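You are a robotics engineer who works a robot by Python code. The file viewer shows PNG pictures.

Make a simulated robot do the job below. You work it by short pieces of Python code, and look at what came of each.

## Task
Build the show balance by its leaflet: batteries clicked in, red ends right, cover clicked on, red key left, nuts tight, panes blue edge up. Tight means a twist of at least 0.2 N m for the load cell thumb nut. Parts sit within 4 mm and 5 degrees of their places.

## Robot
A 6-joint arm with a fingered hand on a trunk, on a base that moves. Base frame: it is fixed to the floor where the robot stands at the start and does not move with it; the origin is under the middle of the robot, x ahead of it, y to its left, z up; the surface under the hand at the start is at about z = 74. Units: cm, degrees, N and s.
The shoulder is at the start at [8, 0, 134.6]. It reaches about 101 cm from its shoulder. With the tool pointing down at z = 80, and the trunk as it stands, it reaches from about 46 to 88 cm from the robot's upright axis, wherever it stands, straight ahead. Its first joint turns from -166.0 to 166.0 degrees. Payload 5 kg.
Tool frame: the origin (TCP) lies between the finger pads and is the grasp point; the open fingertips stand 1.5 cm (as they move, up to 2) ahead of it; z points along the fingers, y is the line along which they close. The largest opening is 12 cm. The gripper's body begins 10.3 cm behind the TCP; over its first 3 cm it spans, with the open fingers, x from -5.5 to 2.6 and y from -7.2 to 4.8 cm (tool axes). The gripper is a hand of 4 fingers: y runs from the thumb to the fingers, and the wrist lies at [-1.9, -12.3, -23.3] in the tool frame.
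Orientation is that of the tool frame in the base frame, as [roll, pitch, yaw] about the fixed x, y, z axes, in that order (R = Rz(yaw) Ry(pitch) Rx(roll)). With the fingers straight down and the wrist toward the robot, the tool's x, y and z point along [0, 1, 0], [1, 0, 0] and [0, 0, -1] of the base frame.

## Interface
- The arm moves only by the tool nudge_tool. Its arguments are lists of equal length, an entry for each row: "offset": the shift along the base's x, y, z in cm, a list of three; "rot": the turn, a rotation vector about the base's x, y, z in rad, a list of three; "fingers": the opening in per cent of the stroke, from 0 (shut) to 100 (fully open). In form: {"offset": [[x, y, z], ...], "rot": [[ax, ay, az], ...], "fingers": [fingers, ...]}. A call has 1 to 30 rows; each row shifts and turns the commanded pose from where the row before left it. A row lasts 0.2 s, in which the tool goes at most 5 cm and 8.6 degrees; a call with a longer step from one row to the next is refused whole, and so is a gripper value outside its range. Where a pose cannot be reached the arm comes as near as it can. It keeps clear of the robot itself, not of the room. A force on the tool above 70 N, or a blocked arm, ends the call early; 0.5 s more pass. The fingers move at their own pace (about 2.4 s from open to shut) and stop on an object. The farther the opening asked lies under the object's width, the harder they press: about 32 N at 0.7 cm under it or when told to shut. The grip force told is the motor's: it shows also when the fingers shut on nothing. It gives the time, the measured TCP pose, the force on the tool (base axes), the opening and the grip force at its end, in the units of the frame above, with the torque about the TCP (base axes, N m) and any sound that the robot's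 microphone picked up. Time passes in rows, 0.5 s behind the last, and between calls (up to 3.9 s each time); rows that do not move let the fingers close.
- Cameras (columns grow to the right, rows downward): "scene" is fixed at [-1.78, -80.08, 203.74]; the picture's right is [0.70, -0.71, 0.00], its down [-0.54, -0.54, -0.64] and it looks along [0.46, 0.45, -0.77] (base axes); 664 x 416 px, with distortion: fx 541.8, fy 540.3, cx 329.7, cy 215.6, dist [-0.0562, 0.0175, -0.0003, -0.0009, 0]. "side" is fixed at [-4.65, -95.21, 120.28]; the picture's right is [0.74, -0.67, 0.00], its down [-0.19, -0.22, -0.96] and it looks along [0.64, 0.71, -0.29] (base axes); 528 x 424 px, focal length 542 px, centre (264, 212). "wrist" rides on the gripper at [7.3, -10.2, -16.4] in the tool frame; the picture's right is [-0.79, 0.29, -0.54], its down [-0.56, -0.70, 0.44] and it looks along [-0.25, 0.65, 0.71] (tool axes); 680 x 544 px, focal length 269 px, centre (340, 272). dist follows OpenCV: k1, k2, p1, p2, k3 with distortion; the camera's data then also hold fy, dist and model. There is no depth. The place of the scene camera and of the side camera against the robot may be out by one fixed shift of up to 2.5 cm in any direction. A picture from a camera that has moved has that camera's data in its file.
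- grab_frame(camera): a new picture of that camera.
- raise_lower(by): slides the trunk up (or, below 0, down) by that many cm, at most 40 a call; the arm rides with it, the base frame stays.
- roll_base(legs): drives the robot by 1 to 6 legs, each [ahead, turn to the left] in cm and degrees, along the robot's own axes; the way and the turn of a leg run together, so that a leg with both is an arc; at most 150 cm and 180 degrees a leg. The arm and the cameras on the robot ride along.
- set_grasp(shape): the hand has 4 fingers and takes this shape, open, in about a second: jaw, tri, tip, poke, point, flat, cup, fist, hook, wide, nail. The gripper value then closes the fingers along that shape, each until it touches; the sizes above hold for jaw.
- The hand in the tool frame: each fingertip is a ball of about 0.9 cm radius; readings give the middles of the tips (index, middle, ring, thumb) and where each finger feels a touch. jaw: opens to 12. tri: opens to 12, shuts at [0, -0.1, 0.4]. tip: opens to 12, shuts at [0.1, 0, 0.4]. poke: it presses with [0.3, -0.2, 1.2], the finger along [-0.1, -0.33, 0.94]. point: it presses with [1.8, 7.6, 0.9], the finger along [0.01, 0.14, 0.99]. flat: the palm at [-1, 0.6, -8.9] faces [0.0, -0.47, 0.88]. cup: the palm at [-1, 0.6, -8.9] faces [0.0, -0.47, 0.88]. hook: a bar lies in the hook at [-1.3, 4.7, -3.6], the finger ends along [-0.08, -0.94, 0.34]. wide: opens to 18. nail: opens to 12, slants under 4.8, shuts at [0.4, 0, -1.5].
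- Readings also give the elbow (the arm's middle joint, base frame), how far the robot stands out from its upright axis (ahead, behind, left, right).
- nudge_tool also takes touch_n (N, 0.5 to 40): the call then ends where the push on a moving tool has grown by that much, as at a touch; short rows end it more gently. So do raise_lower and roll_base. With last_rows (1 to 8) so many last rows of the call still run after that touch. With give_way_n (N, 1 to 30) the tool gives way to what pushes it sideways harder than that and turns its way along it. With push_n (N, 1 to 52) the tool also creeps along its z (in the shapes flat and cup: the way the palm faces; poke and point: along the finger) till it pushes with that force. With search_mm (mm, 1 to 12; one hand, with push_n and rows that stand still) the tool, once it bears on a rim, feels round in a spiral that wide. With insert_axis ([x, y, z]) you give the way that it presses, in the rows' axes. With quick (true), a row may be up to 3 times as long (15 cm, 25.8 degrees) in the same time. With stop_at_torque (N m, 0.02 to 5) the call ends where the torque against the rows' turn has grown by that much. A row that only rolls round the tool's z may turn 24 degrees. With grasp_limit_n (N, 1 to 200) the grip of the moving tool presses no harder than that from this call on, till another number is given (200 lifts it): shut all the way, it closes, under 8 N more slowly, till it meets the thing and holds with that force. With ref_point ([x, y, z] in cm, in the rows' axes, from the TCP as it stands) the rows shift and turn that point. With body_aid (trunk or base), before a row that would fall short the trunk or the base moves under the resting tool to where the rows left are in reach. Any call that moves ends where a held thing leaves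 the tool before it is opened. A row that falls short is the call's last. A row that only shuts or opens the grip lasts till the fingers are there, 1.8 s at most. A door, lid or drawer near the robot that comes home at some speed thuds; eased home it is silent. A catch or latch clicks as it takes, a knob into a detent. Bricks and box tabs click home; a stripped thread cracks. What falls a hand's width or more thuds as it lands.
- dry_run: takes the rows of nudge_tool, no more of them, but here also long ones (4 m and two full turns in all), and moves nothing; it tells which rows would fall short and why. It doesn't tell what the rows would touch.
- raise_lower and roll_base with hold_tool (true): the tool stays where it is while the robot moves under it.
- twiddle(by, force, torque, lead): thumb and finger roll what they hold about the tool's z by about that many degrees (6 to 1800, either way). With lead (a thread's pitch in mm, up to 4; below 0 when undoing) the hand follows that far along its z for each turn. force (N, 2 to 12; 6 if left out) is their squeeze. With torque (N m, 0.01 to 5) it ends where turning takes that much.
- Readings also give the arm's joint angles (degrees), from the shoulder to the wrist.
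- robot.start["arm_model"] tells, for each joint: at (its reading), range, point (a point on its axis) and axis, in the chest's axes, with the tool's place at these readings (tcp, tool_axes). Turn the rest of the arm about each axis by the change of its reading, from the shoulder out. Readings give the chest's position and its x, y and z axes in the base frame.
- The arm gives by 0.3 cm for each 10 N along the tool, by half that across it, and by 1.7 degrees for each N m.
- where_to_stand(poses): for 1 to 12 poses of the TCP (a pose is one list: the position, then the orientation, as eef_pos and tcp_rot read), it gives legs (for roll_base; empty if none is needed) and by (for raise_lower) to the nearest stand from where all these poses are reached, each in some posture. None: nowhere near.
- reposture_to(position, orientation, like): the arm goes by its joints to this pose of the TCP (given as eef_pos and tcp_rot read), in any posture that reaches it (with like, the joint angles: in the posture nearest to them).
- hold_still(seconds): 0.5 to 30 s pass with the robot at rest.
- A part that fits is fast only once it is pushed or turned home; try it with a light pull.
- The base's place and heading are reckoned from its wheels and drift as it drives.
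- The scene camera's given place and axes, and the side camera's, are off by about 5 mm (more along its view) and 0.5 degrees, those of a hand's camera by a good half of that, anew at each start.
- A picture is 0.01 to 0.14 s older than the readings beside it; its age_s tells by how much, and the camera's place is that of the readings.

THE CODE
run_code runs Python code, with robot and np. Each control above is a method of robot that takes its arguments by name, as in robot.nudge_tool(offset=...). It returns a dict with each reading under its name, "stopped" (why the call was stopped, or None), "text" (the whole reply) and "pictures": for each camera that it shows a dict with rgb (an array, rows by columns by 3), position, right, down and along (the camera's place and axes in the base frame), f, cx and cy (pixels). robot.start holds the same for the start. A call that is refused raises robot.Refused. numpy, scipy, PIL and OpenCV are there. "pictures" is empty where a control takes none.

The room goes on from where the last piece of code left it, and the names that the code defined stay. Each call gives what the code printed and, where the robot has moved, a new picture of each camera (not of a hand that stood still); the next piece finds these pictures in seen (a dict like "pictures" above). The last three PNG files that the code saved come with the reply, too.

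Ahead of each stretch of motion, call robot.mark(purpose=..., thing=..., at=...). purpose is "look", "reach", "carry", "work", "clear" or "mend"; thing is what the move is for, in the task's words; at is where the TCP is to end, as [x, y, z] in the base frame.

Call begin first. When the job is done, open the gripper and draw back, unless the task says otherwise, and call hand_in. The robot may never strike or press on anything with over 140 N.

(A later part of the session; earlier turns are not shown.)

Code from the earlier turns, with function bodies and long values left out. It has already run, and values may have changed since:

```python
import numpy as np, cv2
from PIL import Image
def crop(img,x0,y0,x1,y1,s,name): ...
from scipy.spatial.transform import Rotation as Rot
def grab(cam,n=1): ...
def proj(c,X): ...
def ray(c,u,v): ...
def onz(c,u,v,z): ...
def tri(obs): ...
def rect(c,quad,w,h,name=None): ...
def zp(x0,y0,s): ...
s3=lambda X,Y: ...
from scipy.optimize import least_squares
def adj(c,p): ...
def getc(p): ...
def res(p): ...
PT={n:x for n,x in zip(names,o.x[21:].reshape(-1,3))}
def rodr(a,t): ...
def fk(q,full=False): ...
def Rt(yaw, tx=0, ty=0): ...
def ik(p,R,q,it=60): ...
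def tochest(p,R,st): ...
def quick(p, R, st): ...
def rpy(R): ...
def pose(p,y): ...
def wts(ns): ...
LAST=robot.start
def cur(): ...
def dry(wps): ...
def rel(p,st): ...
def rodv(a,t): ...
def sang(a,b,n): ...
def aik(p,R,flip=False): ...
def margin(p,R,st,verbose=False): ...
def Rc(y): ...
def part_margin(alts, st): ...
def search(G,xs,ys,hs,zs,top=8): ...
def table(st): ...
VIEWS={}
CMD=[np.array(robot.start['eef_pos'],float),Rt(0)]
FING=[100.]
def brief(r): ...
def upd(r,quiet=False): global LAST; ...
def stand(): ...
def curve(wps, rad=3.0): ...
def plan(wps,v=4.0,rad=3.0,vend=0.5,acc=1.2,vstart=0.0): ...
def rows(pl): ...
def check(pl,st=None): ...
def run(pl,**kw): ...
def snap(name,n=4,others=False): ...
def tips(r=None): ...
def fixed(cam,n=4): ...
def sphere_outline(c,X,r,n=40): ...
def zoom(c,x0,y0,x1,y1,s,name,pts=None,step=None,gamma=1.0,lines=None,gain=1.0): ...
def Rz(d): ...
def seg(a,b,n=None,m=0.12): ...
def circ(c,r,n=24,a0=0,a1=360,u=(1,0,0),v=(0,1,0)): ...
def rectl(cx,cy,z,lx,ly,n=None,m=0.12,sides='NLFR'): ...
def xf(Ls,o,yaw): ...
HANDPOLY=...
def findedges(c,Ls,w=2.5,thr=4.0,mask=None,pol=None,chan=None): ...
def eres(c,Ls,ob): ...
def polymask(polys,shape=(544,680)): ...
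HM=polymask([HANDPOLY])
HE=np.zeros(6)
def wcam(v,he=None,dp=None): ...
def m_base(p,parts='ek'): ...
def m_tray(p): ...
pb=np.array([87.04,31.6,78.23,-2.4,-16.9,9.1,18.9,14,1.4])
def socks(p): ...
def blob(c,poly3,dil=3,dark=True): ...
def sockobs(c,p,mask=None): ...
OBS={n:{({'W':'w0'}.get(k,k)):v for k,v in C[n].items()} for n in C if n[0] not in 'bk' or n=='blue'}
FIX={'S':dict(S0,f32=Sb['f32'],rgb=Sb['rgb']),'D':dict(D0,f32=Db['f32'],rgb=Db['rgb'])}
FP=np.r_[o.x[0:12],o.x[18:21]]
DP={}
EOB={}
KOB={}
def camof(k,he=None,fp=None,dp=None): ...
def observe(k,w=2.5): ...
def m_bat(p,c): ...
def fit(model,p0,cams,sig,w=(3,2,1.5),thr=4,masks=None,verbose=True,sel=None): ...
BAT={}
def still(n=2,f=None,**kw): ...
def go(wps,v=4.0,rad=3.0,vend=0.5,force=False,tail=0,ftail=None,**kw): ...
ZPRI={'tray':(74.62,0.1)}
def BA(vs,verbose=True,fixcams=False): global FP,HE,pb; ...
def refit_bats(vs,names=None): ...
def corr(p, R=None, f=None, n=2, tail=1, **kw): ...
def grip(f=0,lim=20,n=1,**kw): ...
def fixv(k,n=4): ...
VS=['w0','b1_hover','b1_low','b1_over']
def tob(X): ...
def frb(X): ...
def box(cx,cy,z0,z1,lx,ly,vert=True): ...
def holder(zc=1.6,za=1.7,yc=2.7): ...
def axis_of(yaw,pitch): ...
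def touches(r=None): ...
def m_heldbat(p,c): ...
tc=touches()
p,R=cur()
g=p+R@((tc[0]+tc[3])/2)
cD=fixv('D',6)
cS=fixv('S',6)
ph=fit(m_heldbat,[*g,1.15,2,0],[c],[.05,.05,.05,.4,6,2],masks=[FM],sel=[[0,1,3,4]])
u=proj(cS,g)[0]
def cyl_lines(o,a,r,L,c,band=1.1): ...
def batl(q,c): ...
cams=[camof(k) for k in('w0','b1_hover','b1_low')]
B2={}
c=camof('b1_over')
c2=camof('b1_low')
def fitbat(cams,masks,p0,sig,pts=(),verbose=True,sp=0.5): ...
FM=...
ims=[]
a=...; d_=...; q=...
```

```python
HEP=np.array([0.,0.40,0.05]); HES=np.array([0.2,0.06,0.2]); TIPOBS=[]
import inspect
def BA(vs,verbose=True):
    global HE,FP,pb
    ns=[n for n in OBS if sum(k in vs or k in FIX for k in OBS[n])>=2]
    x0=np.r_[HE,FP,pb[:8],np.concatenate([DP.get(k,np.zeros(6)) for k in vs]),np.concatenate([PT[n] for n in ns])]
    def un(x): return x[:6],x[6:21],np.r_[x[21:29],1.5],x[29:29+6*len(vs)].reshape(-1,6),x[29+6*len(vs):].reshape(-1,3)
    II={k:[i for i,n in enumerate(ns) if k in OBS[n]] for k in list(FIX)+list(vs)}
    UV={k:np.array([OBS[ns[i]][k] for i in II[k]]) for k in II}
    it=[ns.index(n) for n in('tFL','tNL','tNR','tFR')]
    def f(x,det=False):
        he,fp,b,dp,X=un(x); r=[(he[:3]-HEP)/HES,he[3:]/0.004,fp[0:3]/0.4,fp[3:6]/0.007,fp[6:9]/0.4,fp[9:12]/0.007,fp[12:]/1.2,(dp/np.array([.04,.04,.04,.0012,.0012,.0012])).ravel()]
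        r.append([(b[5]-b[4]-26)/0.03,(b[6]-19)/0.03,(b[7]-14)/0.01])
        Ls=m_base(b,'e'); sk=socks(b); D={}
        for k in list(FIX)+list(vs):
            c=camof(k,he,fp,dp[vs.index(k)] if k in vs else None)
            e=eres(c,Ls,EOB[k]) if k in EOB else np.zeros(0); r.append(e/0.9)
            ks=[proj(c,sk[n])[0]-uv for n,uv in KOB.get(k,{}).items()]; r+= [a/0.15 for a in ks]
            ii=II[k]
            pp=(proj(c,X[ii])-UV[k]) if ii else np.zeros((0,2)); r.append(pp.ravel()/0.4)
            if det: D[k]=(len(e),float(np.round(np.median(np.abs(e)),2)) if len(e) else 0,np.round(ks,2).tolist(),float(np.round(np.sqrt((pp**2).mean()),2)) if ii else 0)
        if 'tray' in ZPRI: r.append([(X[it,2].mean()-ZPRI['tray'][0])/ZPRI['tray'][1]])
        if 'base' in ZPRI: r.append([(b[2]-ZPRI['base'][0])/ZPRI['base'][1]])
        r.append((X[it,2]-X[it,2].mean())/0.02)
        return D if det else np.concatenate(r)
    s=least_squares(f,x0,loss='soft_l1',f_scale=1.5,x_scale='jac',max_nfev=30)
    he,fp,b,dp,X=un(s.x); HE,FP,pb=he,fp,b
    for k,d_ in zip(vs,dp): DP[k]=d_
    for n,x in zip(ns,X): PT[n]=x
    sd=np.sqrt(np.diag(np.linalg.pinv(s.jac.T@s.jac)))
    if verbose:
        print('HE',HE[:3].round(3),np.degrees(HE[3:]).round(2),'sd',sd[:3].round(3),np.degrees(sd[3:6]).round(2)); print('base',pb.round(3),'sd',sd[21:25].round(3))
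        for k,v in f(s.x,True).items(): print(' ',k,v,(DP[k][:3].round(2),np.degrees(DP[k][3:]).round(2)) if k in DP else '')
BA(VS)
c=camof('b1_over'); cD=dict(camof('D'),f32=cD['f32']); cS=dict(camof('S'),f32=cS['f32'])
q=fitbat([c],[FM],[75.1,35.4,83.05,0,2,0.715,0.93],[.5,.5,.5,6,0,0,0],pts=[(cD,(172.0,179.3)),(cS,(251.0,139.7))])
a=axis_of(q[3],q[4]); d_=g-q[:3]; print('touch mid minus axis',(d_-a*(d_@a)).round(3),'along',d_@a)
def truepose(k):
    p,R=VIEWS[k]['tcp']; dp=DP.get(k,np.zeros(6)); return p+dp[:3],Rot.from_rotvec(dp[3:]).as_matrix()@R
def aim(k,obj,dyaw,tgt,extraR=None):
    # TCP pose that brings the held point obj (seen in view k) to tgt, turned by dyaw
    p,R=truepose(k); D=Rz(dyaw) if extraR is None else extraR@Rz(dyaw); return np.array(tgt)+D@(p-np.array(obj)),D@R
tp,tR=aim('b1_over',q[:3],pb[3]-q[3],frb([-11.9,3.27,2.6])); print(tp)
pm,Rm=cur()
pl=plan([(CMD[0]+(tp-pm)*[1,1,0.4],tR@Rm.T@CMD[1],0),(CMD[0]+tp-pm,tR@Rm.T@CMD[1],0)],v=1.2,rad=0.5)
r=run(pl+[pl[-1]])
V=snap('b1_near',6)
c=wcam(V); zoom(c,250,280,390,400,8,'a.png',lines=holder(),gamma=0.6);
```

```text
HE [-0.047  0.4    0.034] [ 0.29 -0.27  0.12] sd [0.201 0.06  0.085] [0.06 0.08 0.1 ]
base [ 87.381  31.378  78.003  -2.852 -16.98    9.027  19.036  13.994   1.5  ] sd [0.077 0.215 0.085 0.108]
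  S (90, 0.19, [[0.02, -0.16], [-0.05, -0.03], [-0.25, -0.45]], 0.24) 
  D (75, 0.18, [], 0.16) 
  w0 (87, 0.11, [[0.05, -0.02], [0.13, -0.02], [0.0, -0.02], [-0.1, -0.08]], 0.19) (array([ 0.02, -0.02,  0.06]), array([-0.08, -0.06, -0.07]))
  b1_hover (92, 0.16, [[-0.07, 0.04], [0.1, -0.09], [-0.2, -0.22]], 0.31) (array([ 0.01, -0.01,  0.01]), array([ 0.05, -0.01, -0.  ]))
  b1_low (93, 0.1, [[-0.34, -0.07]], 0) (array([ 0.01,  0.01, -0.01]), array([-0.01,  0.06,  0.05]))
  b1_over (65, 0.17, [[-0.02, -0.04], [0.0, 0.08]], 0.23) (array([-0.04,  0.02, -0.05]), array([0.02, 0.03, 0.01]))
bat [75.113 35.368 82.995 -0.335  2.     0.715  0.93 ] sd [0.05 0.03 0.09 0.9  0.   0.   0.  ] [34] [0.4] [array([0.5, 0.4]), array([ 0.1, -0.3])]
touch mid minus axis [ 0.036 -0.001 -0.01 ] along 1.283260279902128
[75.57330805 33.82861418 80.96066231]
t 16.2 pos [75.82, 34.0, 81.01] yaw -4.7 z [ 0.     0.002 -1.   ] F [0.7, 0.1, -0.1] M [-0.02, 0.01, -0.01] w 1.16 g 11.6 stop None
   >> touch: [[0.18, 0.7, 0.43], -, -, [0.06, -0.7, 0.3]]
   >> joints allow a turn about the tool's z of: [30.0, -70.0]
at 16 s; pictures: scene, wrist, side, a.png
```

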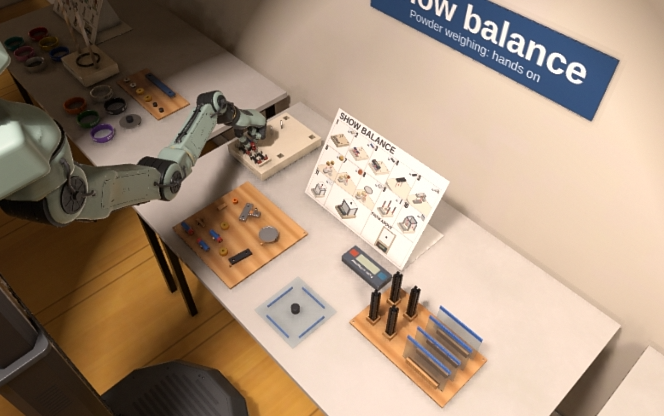

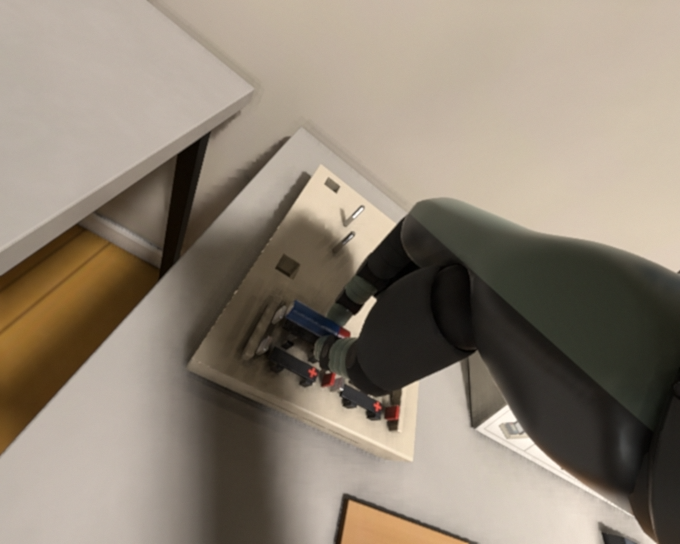

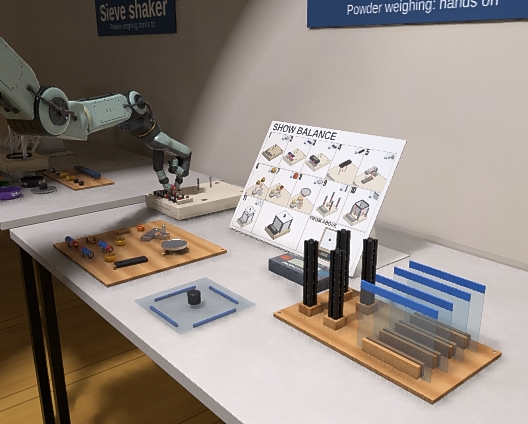

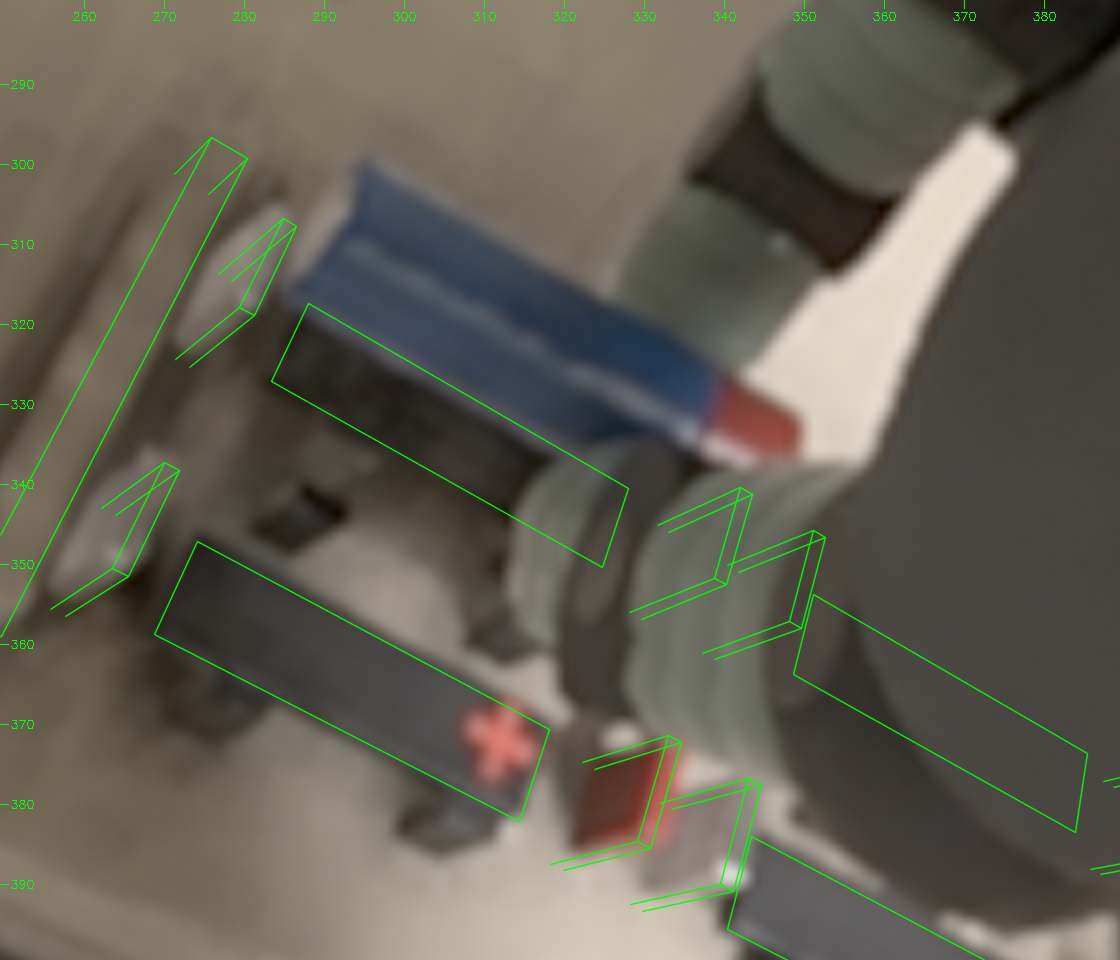

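```python
PLUS={'pFL':[-11.9,1.68,0.53],'pNL':[-14.5,1.68,0.53],'pFR':[-11.9,-4.7,0.53],'pNR':[-14.5,-4.7,0.53]}
def redblob(c,X,rad=0.55):
    img=c['f32']; u=proj(c,X)[0]; rr=np.linalg.norm(proj(c,np.array(X)+rad*c['right'])[0]-u)+1.5
    if not(12<u[0]<668 and 12<u[1]<532): return None
    for it in range(3):
        yy,xx=np.mgrid[int(u[1])-11:int(u[1])+12,int(u[0])-11:int(u[0])+12]; m=np.hypot(xx-u[0],yy-u[1])<rr
        d=(img[yy,xx,0]-0.5*(img[yy,xx,1]+img[yy,xx,2]))*m
        if d.max()<45: return None
        w_=np.clip(d-0.5*d.max(),0,None); u=np.array([(xx*w_).sum(),(yy*w_).sum()])/w_.sum()
    return u
def m_loc(use):
    Ls=m_base(pb,'e')
    for n,x in socks(pb).items():
        if n in use: Ls+=xf(rectl(0,0,0,1.5,1.5,n=4,m=0.22),x,pb[3])
    return Ls
def locate(k,plus=(),use=('kFL','kFR','kNL','kNR'),sig=(0.12,0.002),w=(4,2,1.5),extra=None,pts=(),verbose=True,mask=None):
    v=VIEWS[k]; dp=DP.get(k,np.zeros(6)).copy(); dp0=v.get('dp0',np.zeros(6)); mk=mask if mask is not None else v.get('mask',HM)
    Ls=m_loc(use)+(extra or []); S_=np.array([sig[0]]*3+[sig[1]]*3) if len(sig)==2 else np.array(sig)
    for ww in w:
        c=wcam(v,None,dp); ob=findedges(c,Ls,ww,3,mk)
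        P_=[(frb(PLUS[n]),redblob(c,frb(PLUS[n]))) for n in plus]; P_=[a for a in P_ if a[1] is not None]+list(pts)
        f=lambda x:(lambda c:np.concatenate([eres(c,Ls,ob)/0.7,(x-dp0)/S_]+[(proj(c,X)[0]-uv)/0.2 for X,uv in P_]))(wcam(v,None,x))
        s=least_squares(f,dp,loss='soft_l1',x_scale=S_); dp=s.x
    DP[k]=dp; c=wcam(v,None,dp); sd=np.sqrt(np.diag(np.linalg.inv(s.jac.T@s.jac)))
    if verbose: print('loc',k,dp[:3].round(3),np.degrees(dp[3:]).round(2),'sd',sd[:3].round(3),'n',len(ob),'med %.2f'%np.median(np.abs(eres(c,Ls,ob))),[(proj(c,X)[0]-uv).round(1) for X,uv in P_])
    return c
VIEWS['b1_near']['mask']=polymask([HANDPOLY,[[283,318],[295,296],[352,330],[340,345]]])
c=locate('b1_near',['pNL','pNR'])
c0=locate('b1_over',['pFL','pNL','pNR'])
q1=fitbat([c0],[FM],q,[.5,.5,.5,6,0,0,0],pts=[(cD,(172.0,179.3)),(cS,(251.0,139.7))])
p0_,R0_=truepose('b1_over'); inh=R0_.T@(q1[:3]-p0_); print('in hand',inh)
p1_,R1_=truepose('b1_near'); q2=q1.copy(); q2[:3]=p1_+R1_@inh; q2[3]+=np.degrees(Rot.from_matrix(R1_@R0_.T).as_rotvec()[2])
q3=fitbat([c],[FM],q2,[.2,.2,.02,3,0,0,0])
print('battery in base coords',tob(q2[:3]).round(2),tob(q3[:3]).round(2),q3[3]-pb[3])
def holder(zc=1.6,yc=2.75):
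    Ls=[]
    for x in(-11.9,-14.5):
        for y in(3.19,-3.19):
            Ls+=box(x,y,0,0.5,0.9,3.9,False)
            for e in(1,-1): Ls+=box(x,y+e*yc,0,zc,1.0,0.2)
    for e in(1,-1): Ls+=box(-13.2,e*6.6,0,1.0,5.0,0.4)
    return [frb(L) for L in Ls]
zoom(c,250,280,410,430,7.5,'a.png',lines=holder()+batl(q3,c),gamma=0.6);
```

```text
loc b1_near [-0.08  -0.041 -0.132] [ 0.01 -0.12 -0.06] sd [0.01  0.015 0.027] n 92 med 0.21 [array([-0.1,  0.2]), array([-0. ,  0.1])]
loc b1_over [-0.036  0.003 -0.113] [ 0.04 -0.02 -0.03] sd [0.012 0.016 0.029] n 92 med 0.21 [array([0. , 0.1]), array([-0.1,  0.2]), array([-0. ,  0.1])]
bat [75.112 35.359 82.945 -0.324  2.     0.715  0.93 ] sd [0.05 0.03 0.09 0.9  0.   0.   0.  ] [34] [0.37] [array([0.5, 0.6]), array([ 0.2, -0.1])]
in hand [ 1.41463231 -0.04494247  0.3430618 ]
bat [75.686 35.345 80.534 -3.1    2.     0.715  0.93 ] sd [0.03 0.01 0.02 0.95 0.   0.   0.  ] [31] [0.26] []
battery in base coords [-11.75   3.41   2.54] [-11.88   3.38   2.53] -0.24762306042168047
at 16 s; pictures: a.png
```

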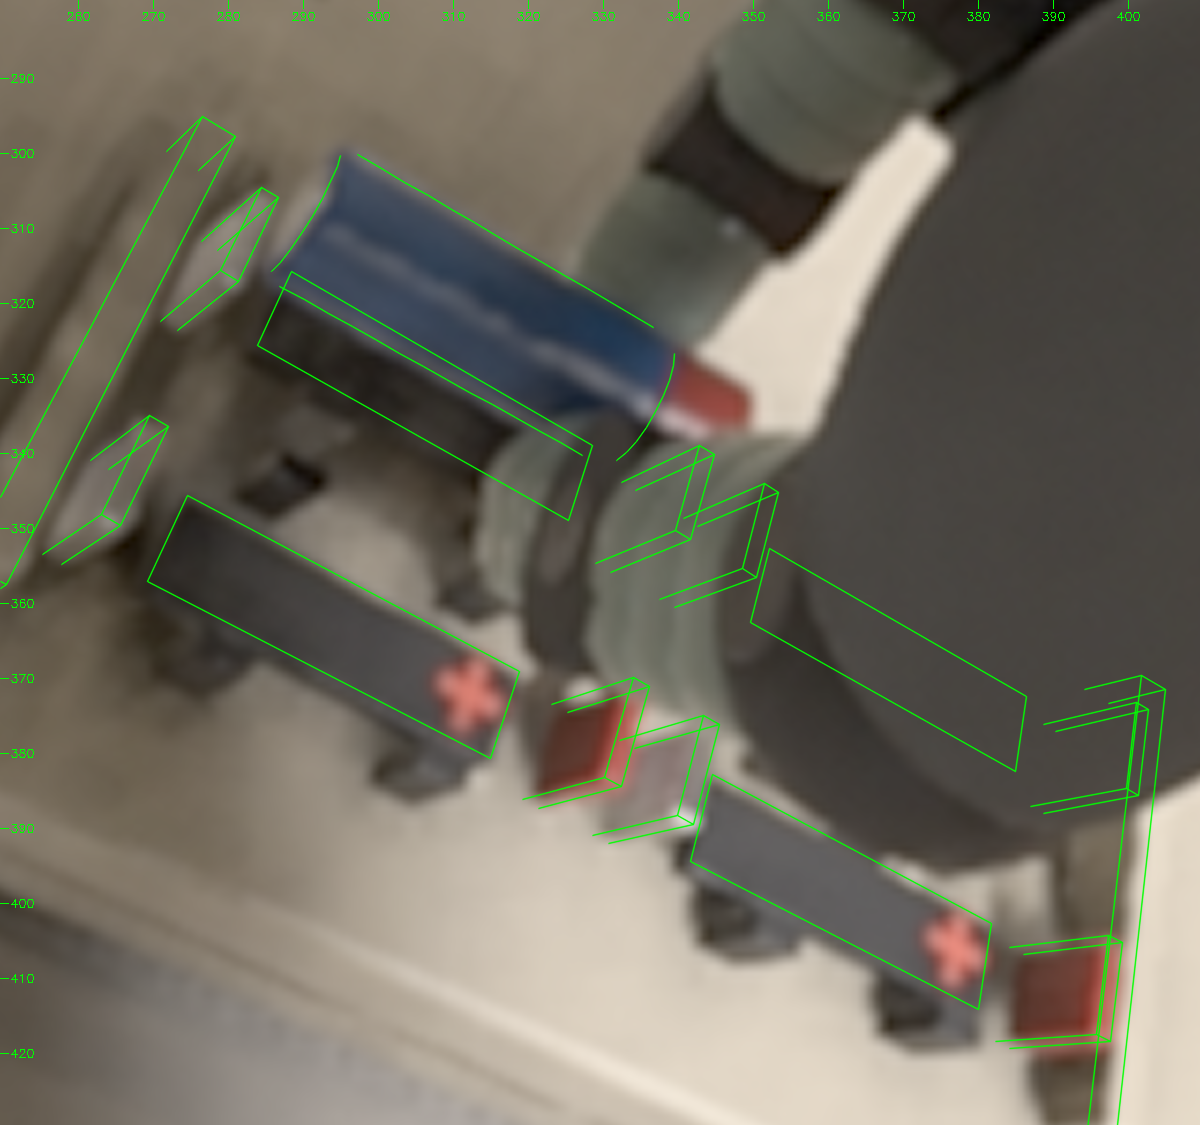

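```python
def step(d,n=None,f=None,dr=None,tail=0,**kw):
    d=np.array(d,float); n=n or max(int(np.ceil(np.linalg.norm(d)/0.5)),1); f=FING[0] if f is None else f
    dr=np.zeros(3) if dr is None else np.radians(dr)
    return [(CMD[0]+d*(k+1)/n,Rot.from_rotvec(dr*(k+1)/n).as_matrix()@CMD[1],f) for k in range(n)]+[(CMD[0]+d,Rot.from_rotvec(dr).as_matrix()@CMD[1],f)]*tail
def down(dxy,dz,ds=0.15,f=None):
    f=FING[0] if f is None else f; p=CMD[0]+[dxy[0],dxy[1],0]; n=int(np.ceil(abs(dz)/ds))
    return [(p+[0,0,dz*(k+1)/n],CMD[1],f) for k in range(n)]
r=run(down([-0.02,-0.1],-1.3,0.13),touch_n=2.5); print(r['fingertips'])
V=snap('b1_in',4); V['mask']=VIEWS['b1_near']['mask']
c=locate('b1_in',['pNL','pNR'])
p1_,R1_=truepose('b1_in'); q2[:3]=p1_+R1_@inh
q3=fitbat([c],[FM],q2,[.2,.2,.02,3,0,0,0]); print(tob(q3[:3]).round(2),q3[3]-pb[3])
zoom(c,250,280,410,430,7.5,'a.png',gamma=0.6);
```

```text
t 18.0 pos [75.41, 33.83, 80.47] yaw -4.7 z [ 0.     0.002 -1.   ] F [-0.2, -0.1, 0.6] M [-0.08, -0.04, 0.03] w 1.19 g 11.9 stop stopped in row 7: the force on the tool changed by as much as was asked; the commanded pose now lies on the row's line, as far along as the tool got
   >> touch: [[0.2, 0.71, 0.44], -, -, [0.17, -0.65, 0.31]]
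   >> joints allow a turn about the tool's z of: [20.0, -70.0]
   >> stopped in row 7: the force on the tool changed by as much as was asked; the commanded pose now lies on the row's line, as far along as the tool got
[[0.24, 1.28, 0.5], [-1.1, -0.33, -6.9], [-3.29, -0.47, -7.87], [0.01, -1.46, 0.29]]
loc b1_in [-0.122 -0.112  0.043] [ 0.05 -0.08 -0.06] sd [0.011 0.014 0.026] n 88 med 0.15 [array([-0.1,  0.2]), array([-0. ,  0.1])]
bat [75.519 35.211 80.174 -2.055  2.     0.715  0.93 ] sd [0.03 0.01 0.02 0.95 0.   0.   0.  ] [24] [0.17] []
[-12.04   3.24   2.17] 0.7970936920145952
at 18 s; pictures: scene, wrist, side, a.png
```

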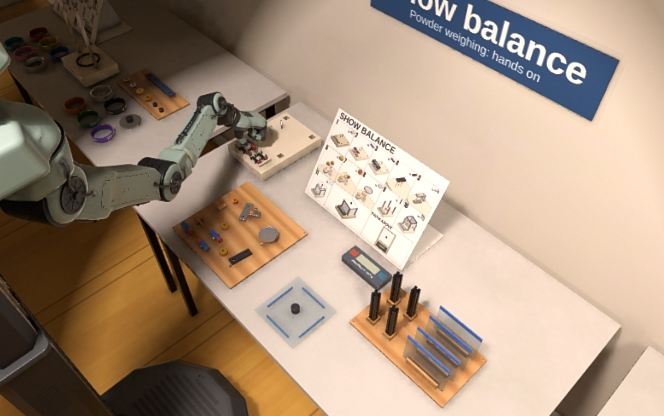

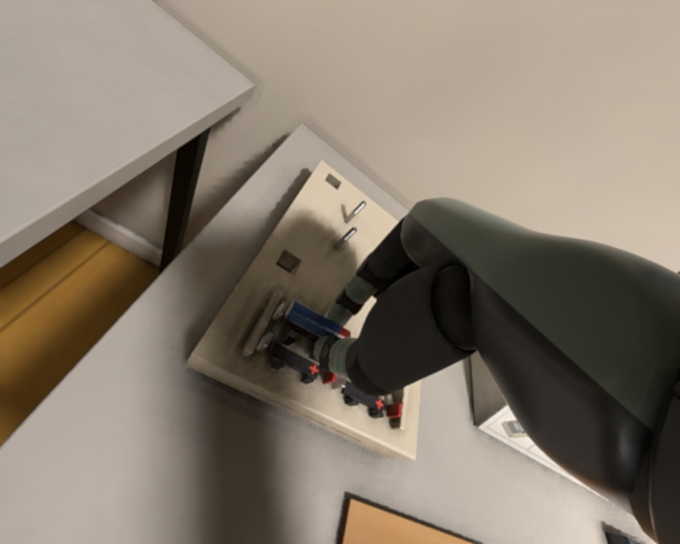

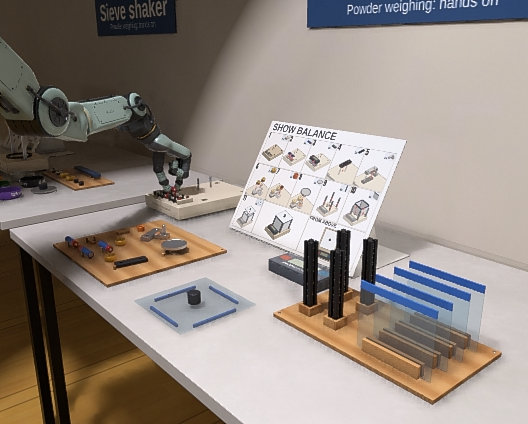

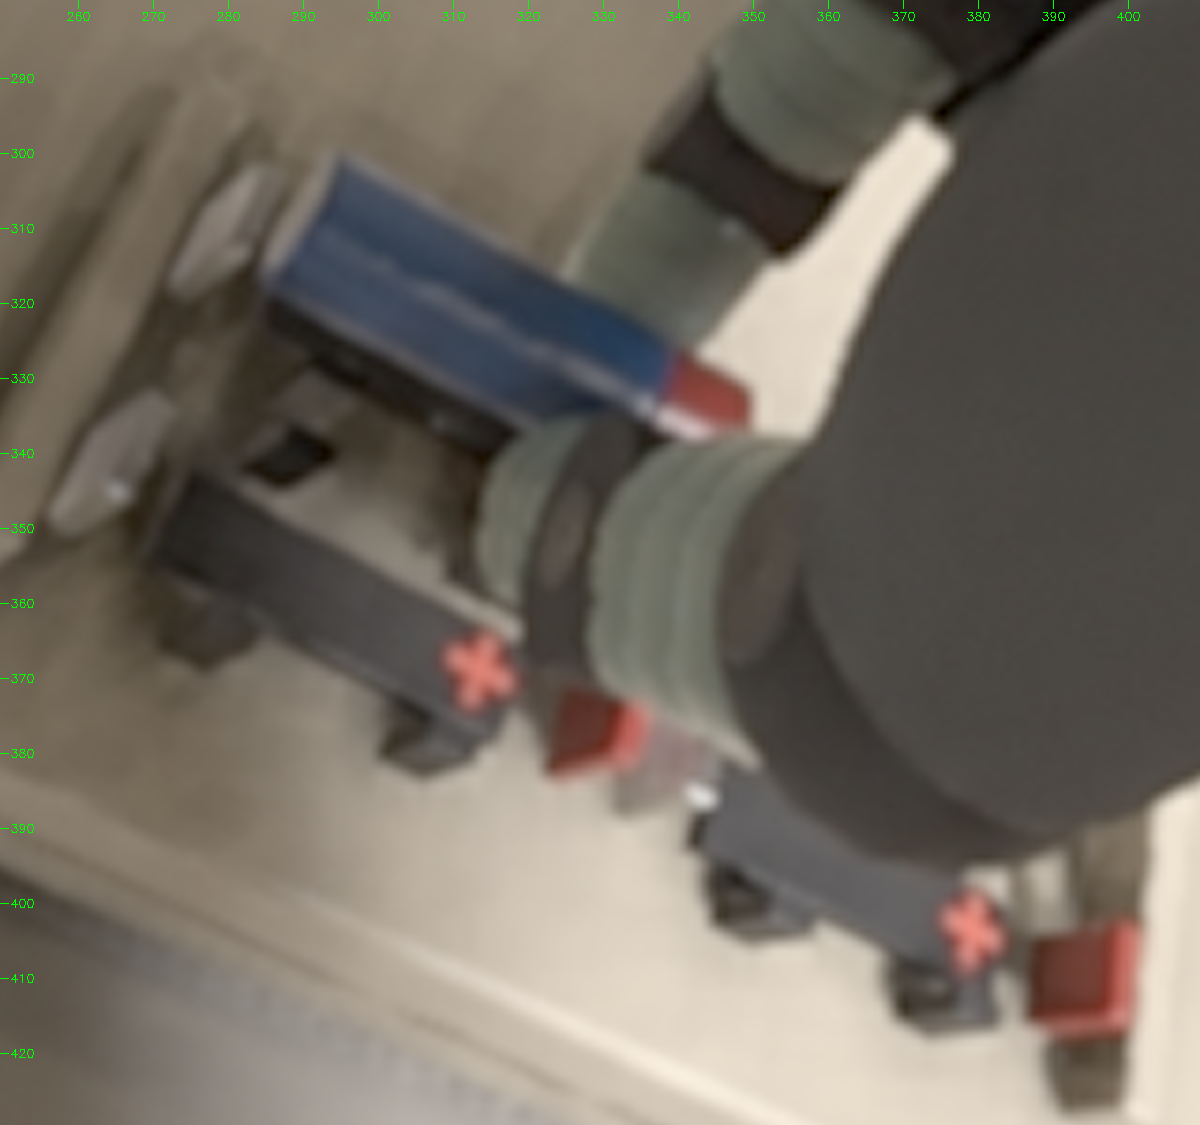

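```python
still(3,21)
robot.mark(purpose='work',thing='first battery',at=[75.65,35.1,80.6])
tgt=frb([-11.9,3.1,3.9])
r=go([((CMD[0][0]+0.1,CMD[0][1]+0.1,81.5),CMD[1],21),(tgt,Rt(-2.85),21)],v=1.5,rad=0.6,tail=1)
V=snap('b1_rel',4); V['mask']=VIEWS['b1_near']['mask']
c=locate('b1_rel',['pNL','pNR'])
def batq(x,y,z): return np.array([*frb([x,y,z]),pb[3],0,0.715,0.93])
zoom(c,250,280,410,430,7.5,'a.png',gamma=0.6,lines=batl(batq(-11.9,3.27,1.22),c));
cD=fixv('D'); zoom(cD,145,165,205,210,18,'b.png',gamma=0.7,lines=batl(batq(-11.9,3.27,1.22),cD));
```

```text
t 19.9 pos [75.43, 33.84, 80.44] yaw -4.7 z [ 0.     0.002 -1.   ] F [0.6, 0.3, -0.6] M [0.01, 0.01, 0.0] w 2.41 g 0.2 stop None
   >> mean force: [0.12, -0.2, 0.04]
   >> joints allow a turn about the tool's z of: [20.0, -70.0]
rows 4 min margin 9.6 at 2; every row is in reach
t 21.2 pos [75.94, 35.04, 82.06] yaw -2.9 z [ 0.004  0.002 -1.   ] F [0.4, 0.5, -0.3] M [0.01, -0.01, 0.02] w 2.41 g 0.0 stop None
   >> joints allow a turn about the tool's z of: [20.0, -70.0]
loc b1_rel [-0.064 -0.136 -0.249] [ 0.01 -0.2  -0.06] sd [0.012 0.018 0.032] n 90 med 0.26 [array([-0.2, -0.6]), array([-0. ,  0.1])]
at 21 s; pictures: scene, wrist, side, a.png, b.png
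```

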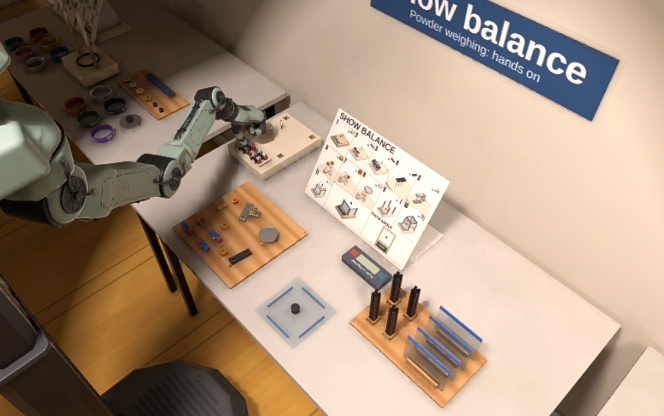

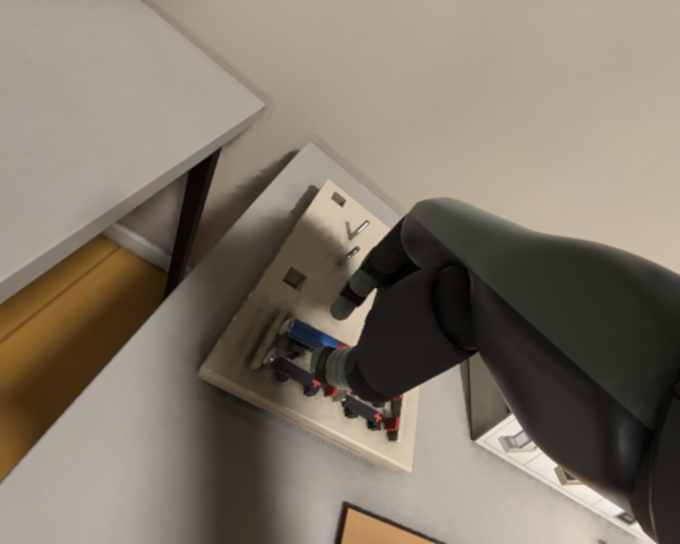

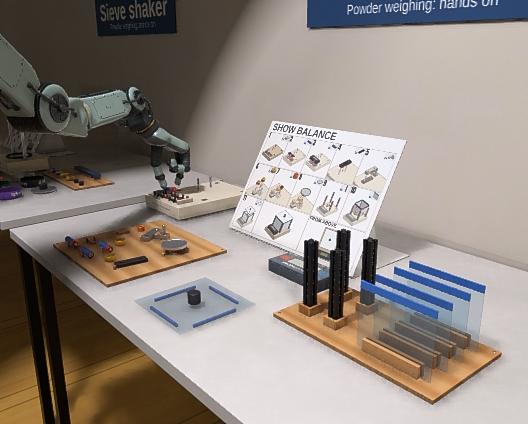

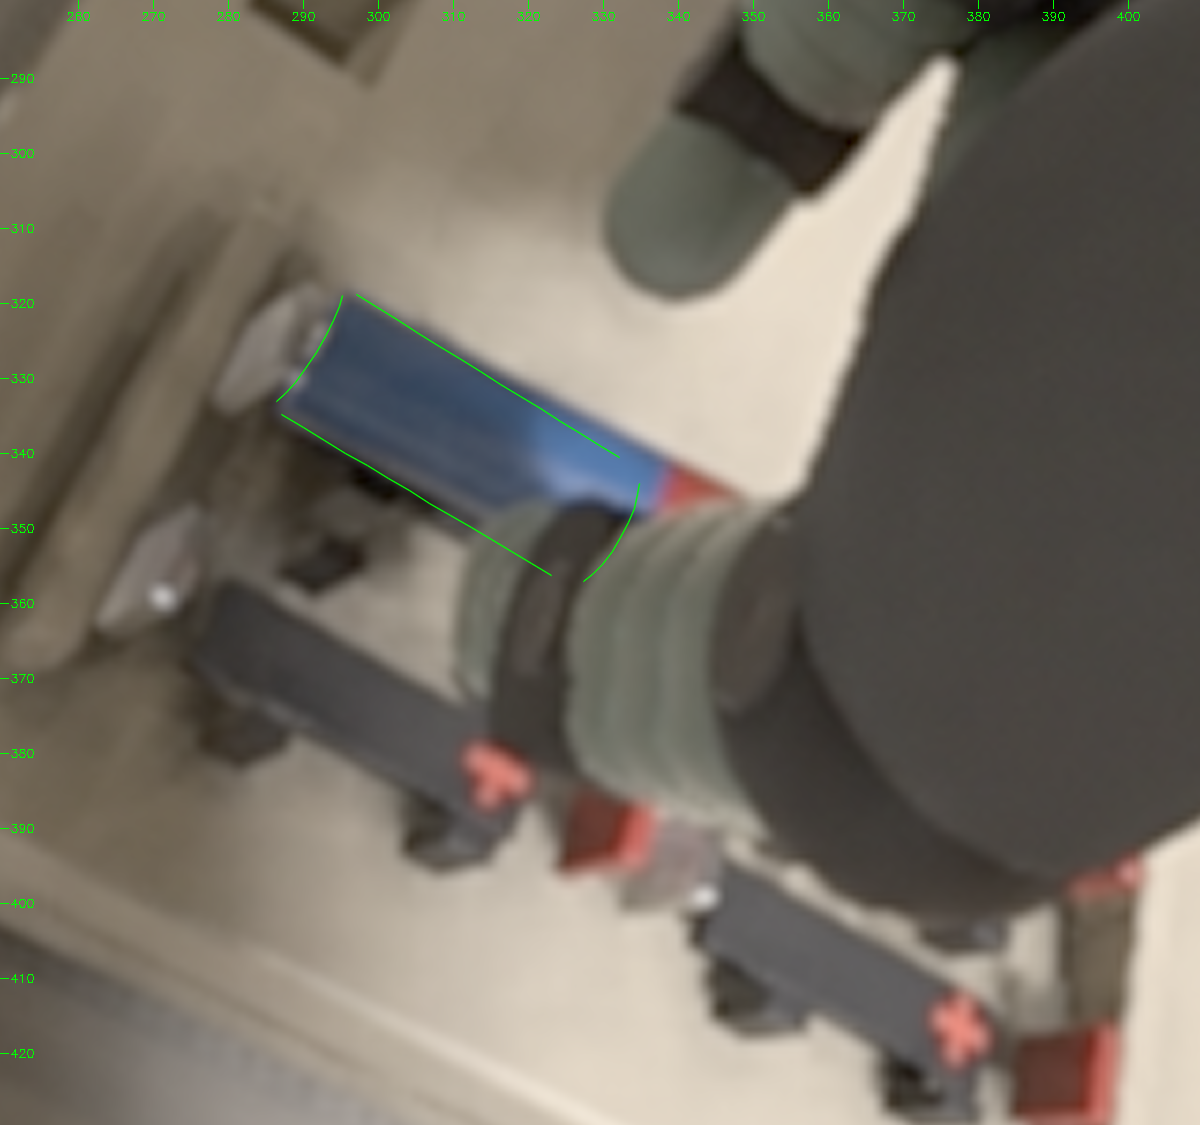

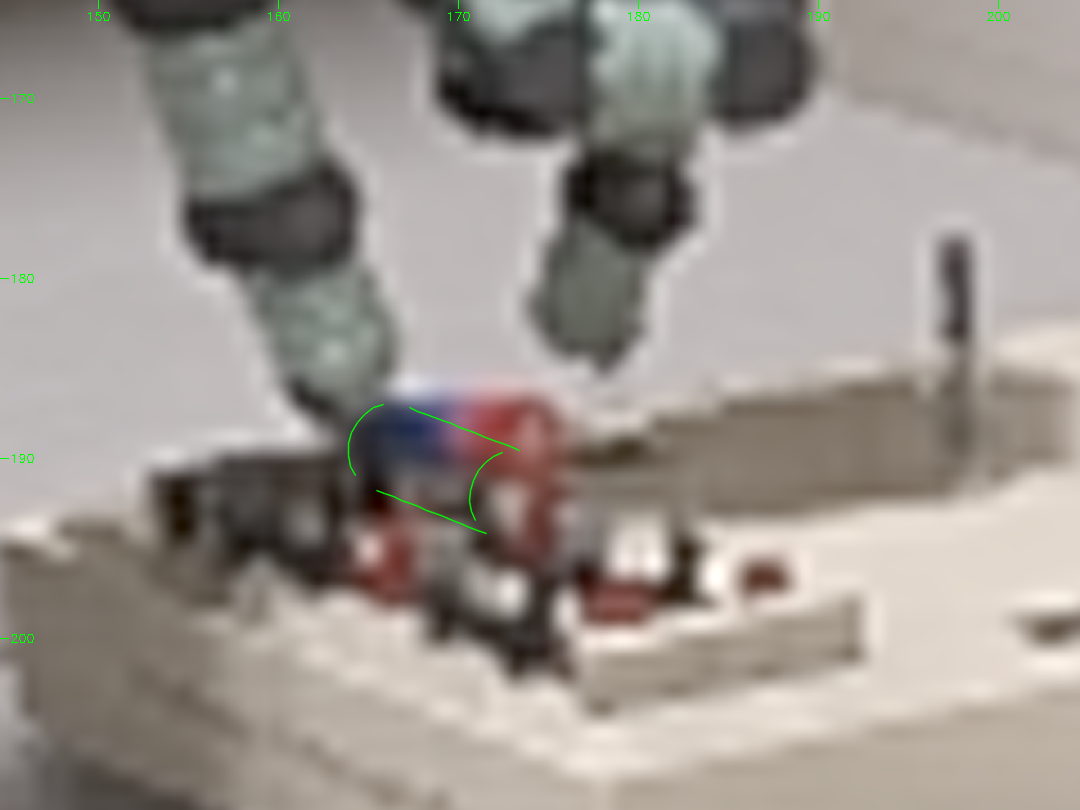

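```python
cS=fixv('S')
FM2=polymask([[[308,352],[316,346],[360,345],[365,300],[680,260],[680,544],[308,400]]])
q=batq(-11.9,3.1,1.7); q[4]=13
q=fitbat([c,cD,cS],[FM2,None,None],q,[.05,.3,.3,1,6,0,0],pts=[(cD,(174.2,188.7))])
a=axis_of(q[3],q[4]); print(tob(q[:3]).round(2),'left end',tob(q[:3]-2.4*a).round(2),'red end',tob(q[:3]+2.4*a).round(2))
zoom(c,260,300,360,370,11,'a.png',gamma=0.6,lines=batl(q,c)+holder());
zoom(cD,155,178,195,205,28,'b.png',gamma=0.7,lines=batl(q,cD)+[frb(L) for L in box(-11.9,0.44,0,1.6,1,0.2)]);
zoom(cS,232,128,268,160,30,'c.png',gamma=0.7,lines=batl(q,cS)+[frb(L) for L in box(-11.9,0.44,0,1.6,1,0.2)]);
```

```text
bat [75.585 35.197 79.766 -4.865 11.258  0.715  0.93 ] sd [0.02 0.02 0.03 0.86 1.27 0.   0.  ] [34, 39, 34] [0.63, 0.52, 0.4] [array([-0.1,  0.6])]
[-11.97   3.23   1.76] left end [-11.89   5.58   1.29] red end [-12.05   0.87   2.23]
at 21 s; pictures: a.png, b.png, c.png
```

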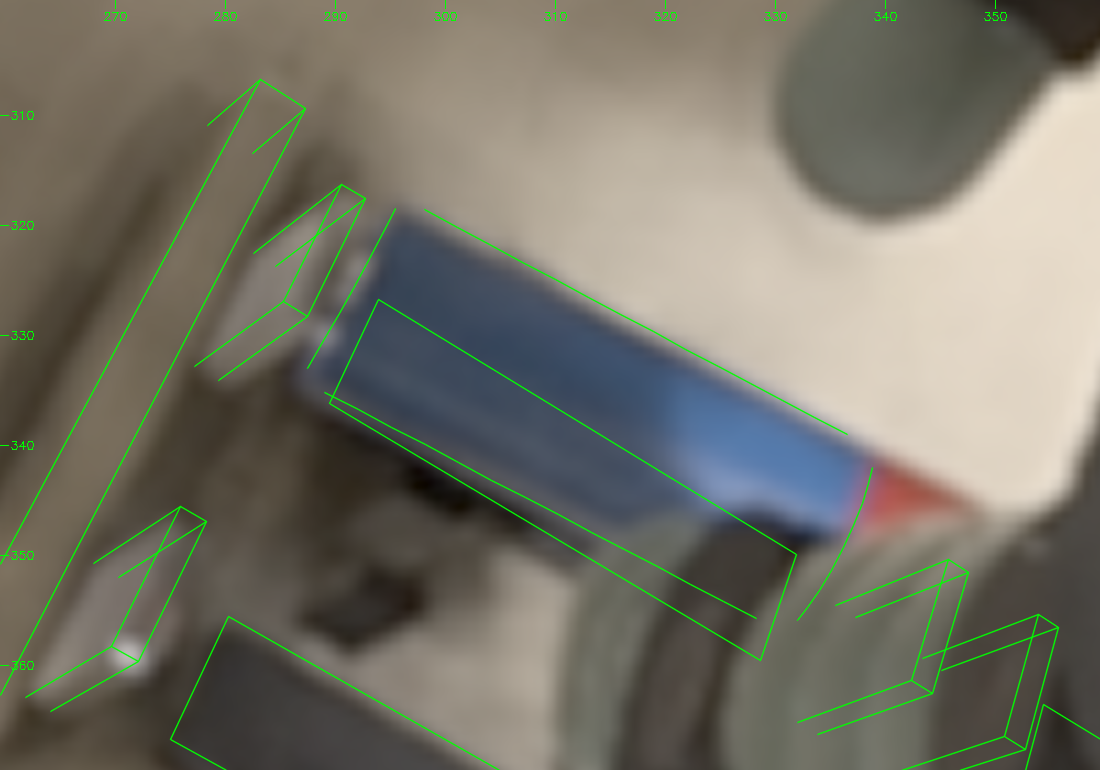

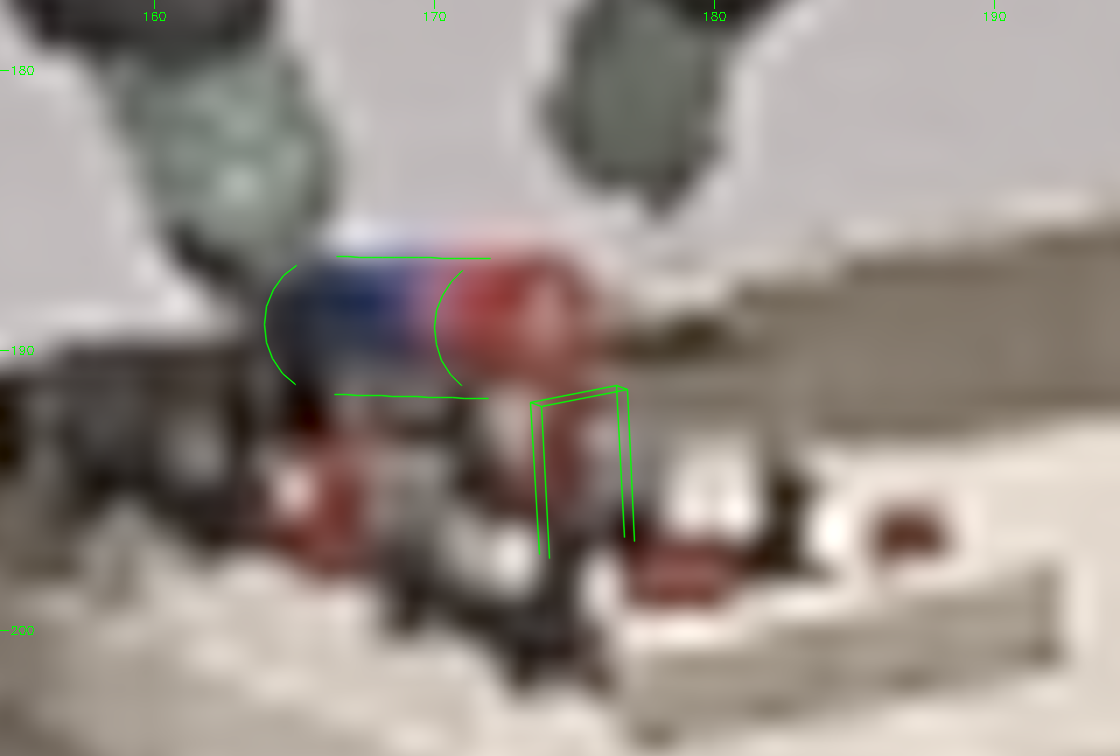

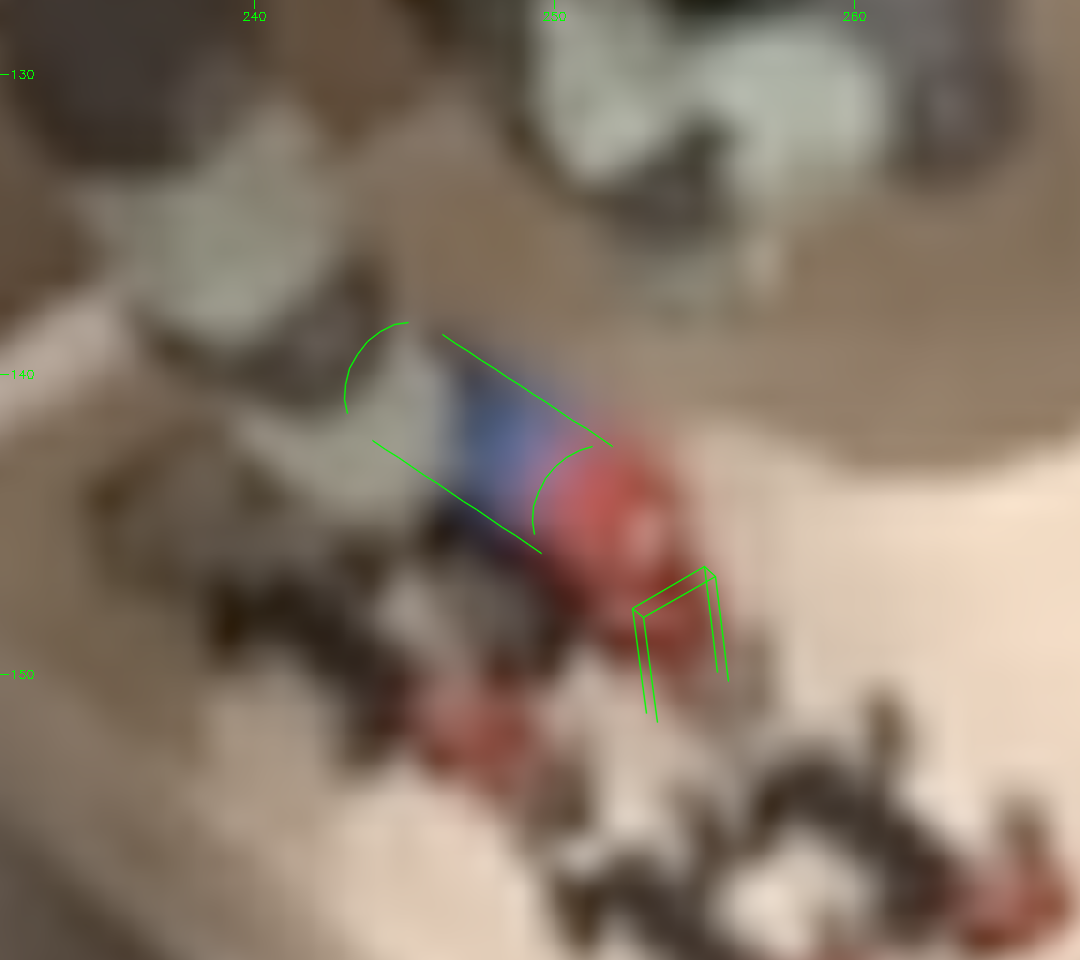

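```python
print(CMD[0])
r=grip(0,200,2); print(CMD[0]-cur()[0])
r=upd(robot.hold_still(seconds=1.0)); print(CMD[0]-cur()[0], r['fingertips'])
```

```text
[75.65015709 35.06651548 81.90297994]
t 22.9 pos [75.94, 35.04, 82.07] yaw -2.9 z [ 0.004  0.002 -1.   ] F [-0.4, -0.6, 0.4] M [-0.04, -0.01, -0.01] w 0.0 g 32.0 stop None
   >> mean force: [-0.12, 0.05, 0.05]
   >> joints allow a turn about the tool's z of: [20.0, -70.0]
[[0.35, 0.59, 0.49], [-1.21, -0.45, -6.21], [-3.29, -0.75, -7.04], [-0.12, -0.62, 0.29]]
[-0.28984291  0.02651548 -0.16702006]
t 23.9 pos [75.94, 35.04, 82.07] yaw -2.9 z [ 0.004  0.002 -1.   ] F [0.0, -0.5, -0.4] M [-0.03, 0.02, -0.01] w 0.0 g 32.6 stop None
   >> mean force: [-0.2, -0.02, -0.24]
[-0.28984291  0.02651548 -0.16702006] [[0.36, 0.62, 0.52], [-1.33, -0.26, -6.76], [-3.35, -0.55, -7.57], [-0.28, -0.49, 0.35]]
at 24 s; pictures: scene, wrist, side
```

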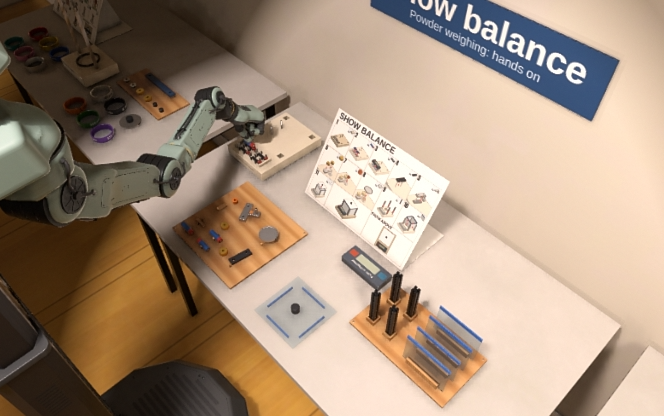

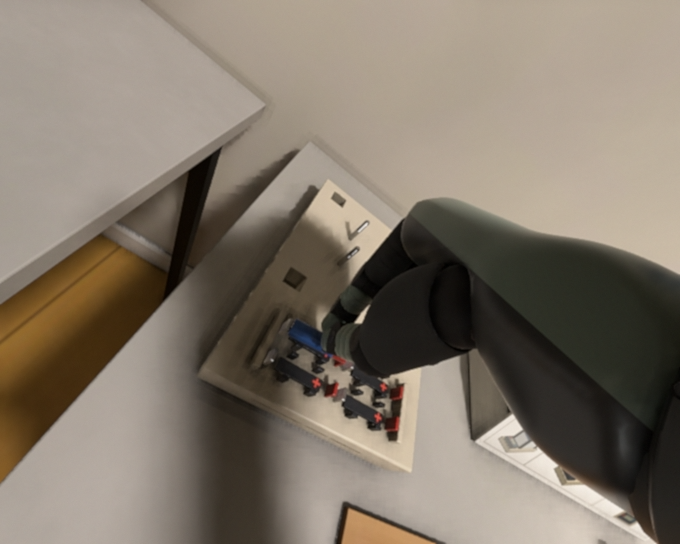

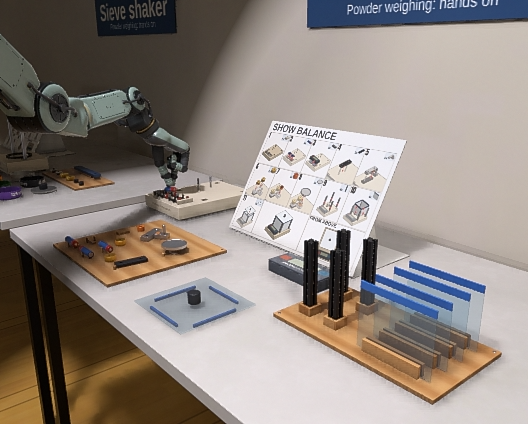

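```python
CMD[0]=CMD[0]+[0.31,0.06,0]
import re
def run(pl,**kw):
    for i in range(0,len(pl),30):
        part=pl[i:i+30]; o,r,f=rows(part); p0,R0_=CMD[0].copy(),CMD[1].copy()
        res=upd(robot.nudge_tool(offset=o,rot=r,fingers=f,**kw)); FING[0]=f[-1]; st=res['stopped']
        if st and "row's line" in st and not kw.get('last_rows'):
            k=int(re.search(r'row (\d+)',st).group(1))-1; FING[0]=f[k]
            a=p0 if k==0 else part[k-1][0]; b=part[k][0]; d=b-a
            CMD[0]=a+d*((cur()[0]-a)@d)/(d@d) if d@d>1e-10 else b
            CMD[1]=part[k][1] if np.degrees(Rot.from_matrix(part[k][1]@cur()[1].T).magnitude())<1.5 else cur()[1]
            return res
        if st or any(k in kw for k in('push_n','give_way_n','search_mm')):
            CMD[0],CMD[1]=cur()[0],(part[-1][1] if np.degrees(Rot.from_matrix(part[-1][1]@cur()[1].T).magnitude())<3 else cur()[1])
            if st: return res
        else: CMD[0],CMD[1]=np.array(part[-1][0]),part[-1][1]
        print('   cmd',CMD[0].round(2),'err',(cur()[0]-CMD[0]).round(2))
    return res
def line(pts,ds=0.15,f=None,R=None):
    f=FING[0] if f is None else f; out=[]; p=CMD[0].copy()
    for d in pts:
        d=np.array(d,float); n=max(int(np.ceil(np.linalg.norm(d)/ds-1e-6)),1)
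        out+=[(p+d*(k+1)/n,CMD[1],f) for k in range(n)]; p=p+d
    return out
r=run(line([[-0.12,-0.45,-0.15],[0,0.75,-1.3]],0.16),touch_n=6); print(r['fingertips'])
V=snap('b1_press',4); c=wcam(V); cD=fixv('D')
zoom(c,250,280,410,430,7.5,'a.png',gamma=0.6,lines=batl(batq(-11.9,3.27,1.22),c));
zoom(cD,145,165,205,210,18,'b.png',gamma=0.7,lines=batl(batq(-11.9,3.27,1.22),cD));
```

```text
t 28.7 pos [75.77, 35.11, 81.5] yaw -2.9 z [ 0.004  0.002 -1.   ] F [0.4, -0.2, 2.9] M [0.04, -0.02, 0.01] w 0.0 g 4.7 stop stopped in row 11: the force on the tool changed by as much as was asked; the commanded pose now lies on the row's line, as far along as the tool got
   >> joints allow a turn about the tool's z of: [20.0, -70.0]
   >> stopped in row 11: the force on the tool changed by as much as was asked; the commanded pose now lies on the row's line, as far along as the tool got
[[0.31, 0.72, 0.6], [-1.16, -0.46, -6.04], [-3.3, -0.6, -7.01], [-0.18, -0.75, 0.23]]
at 29 s; pictures: scene, wrist, side, a.png, b.png
```

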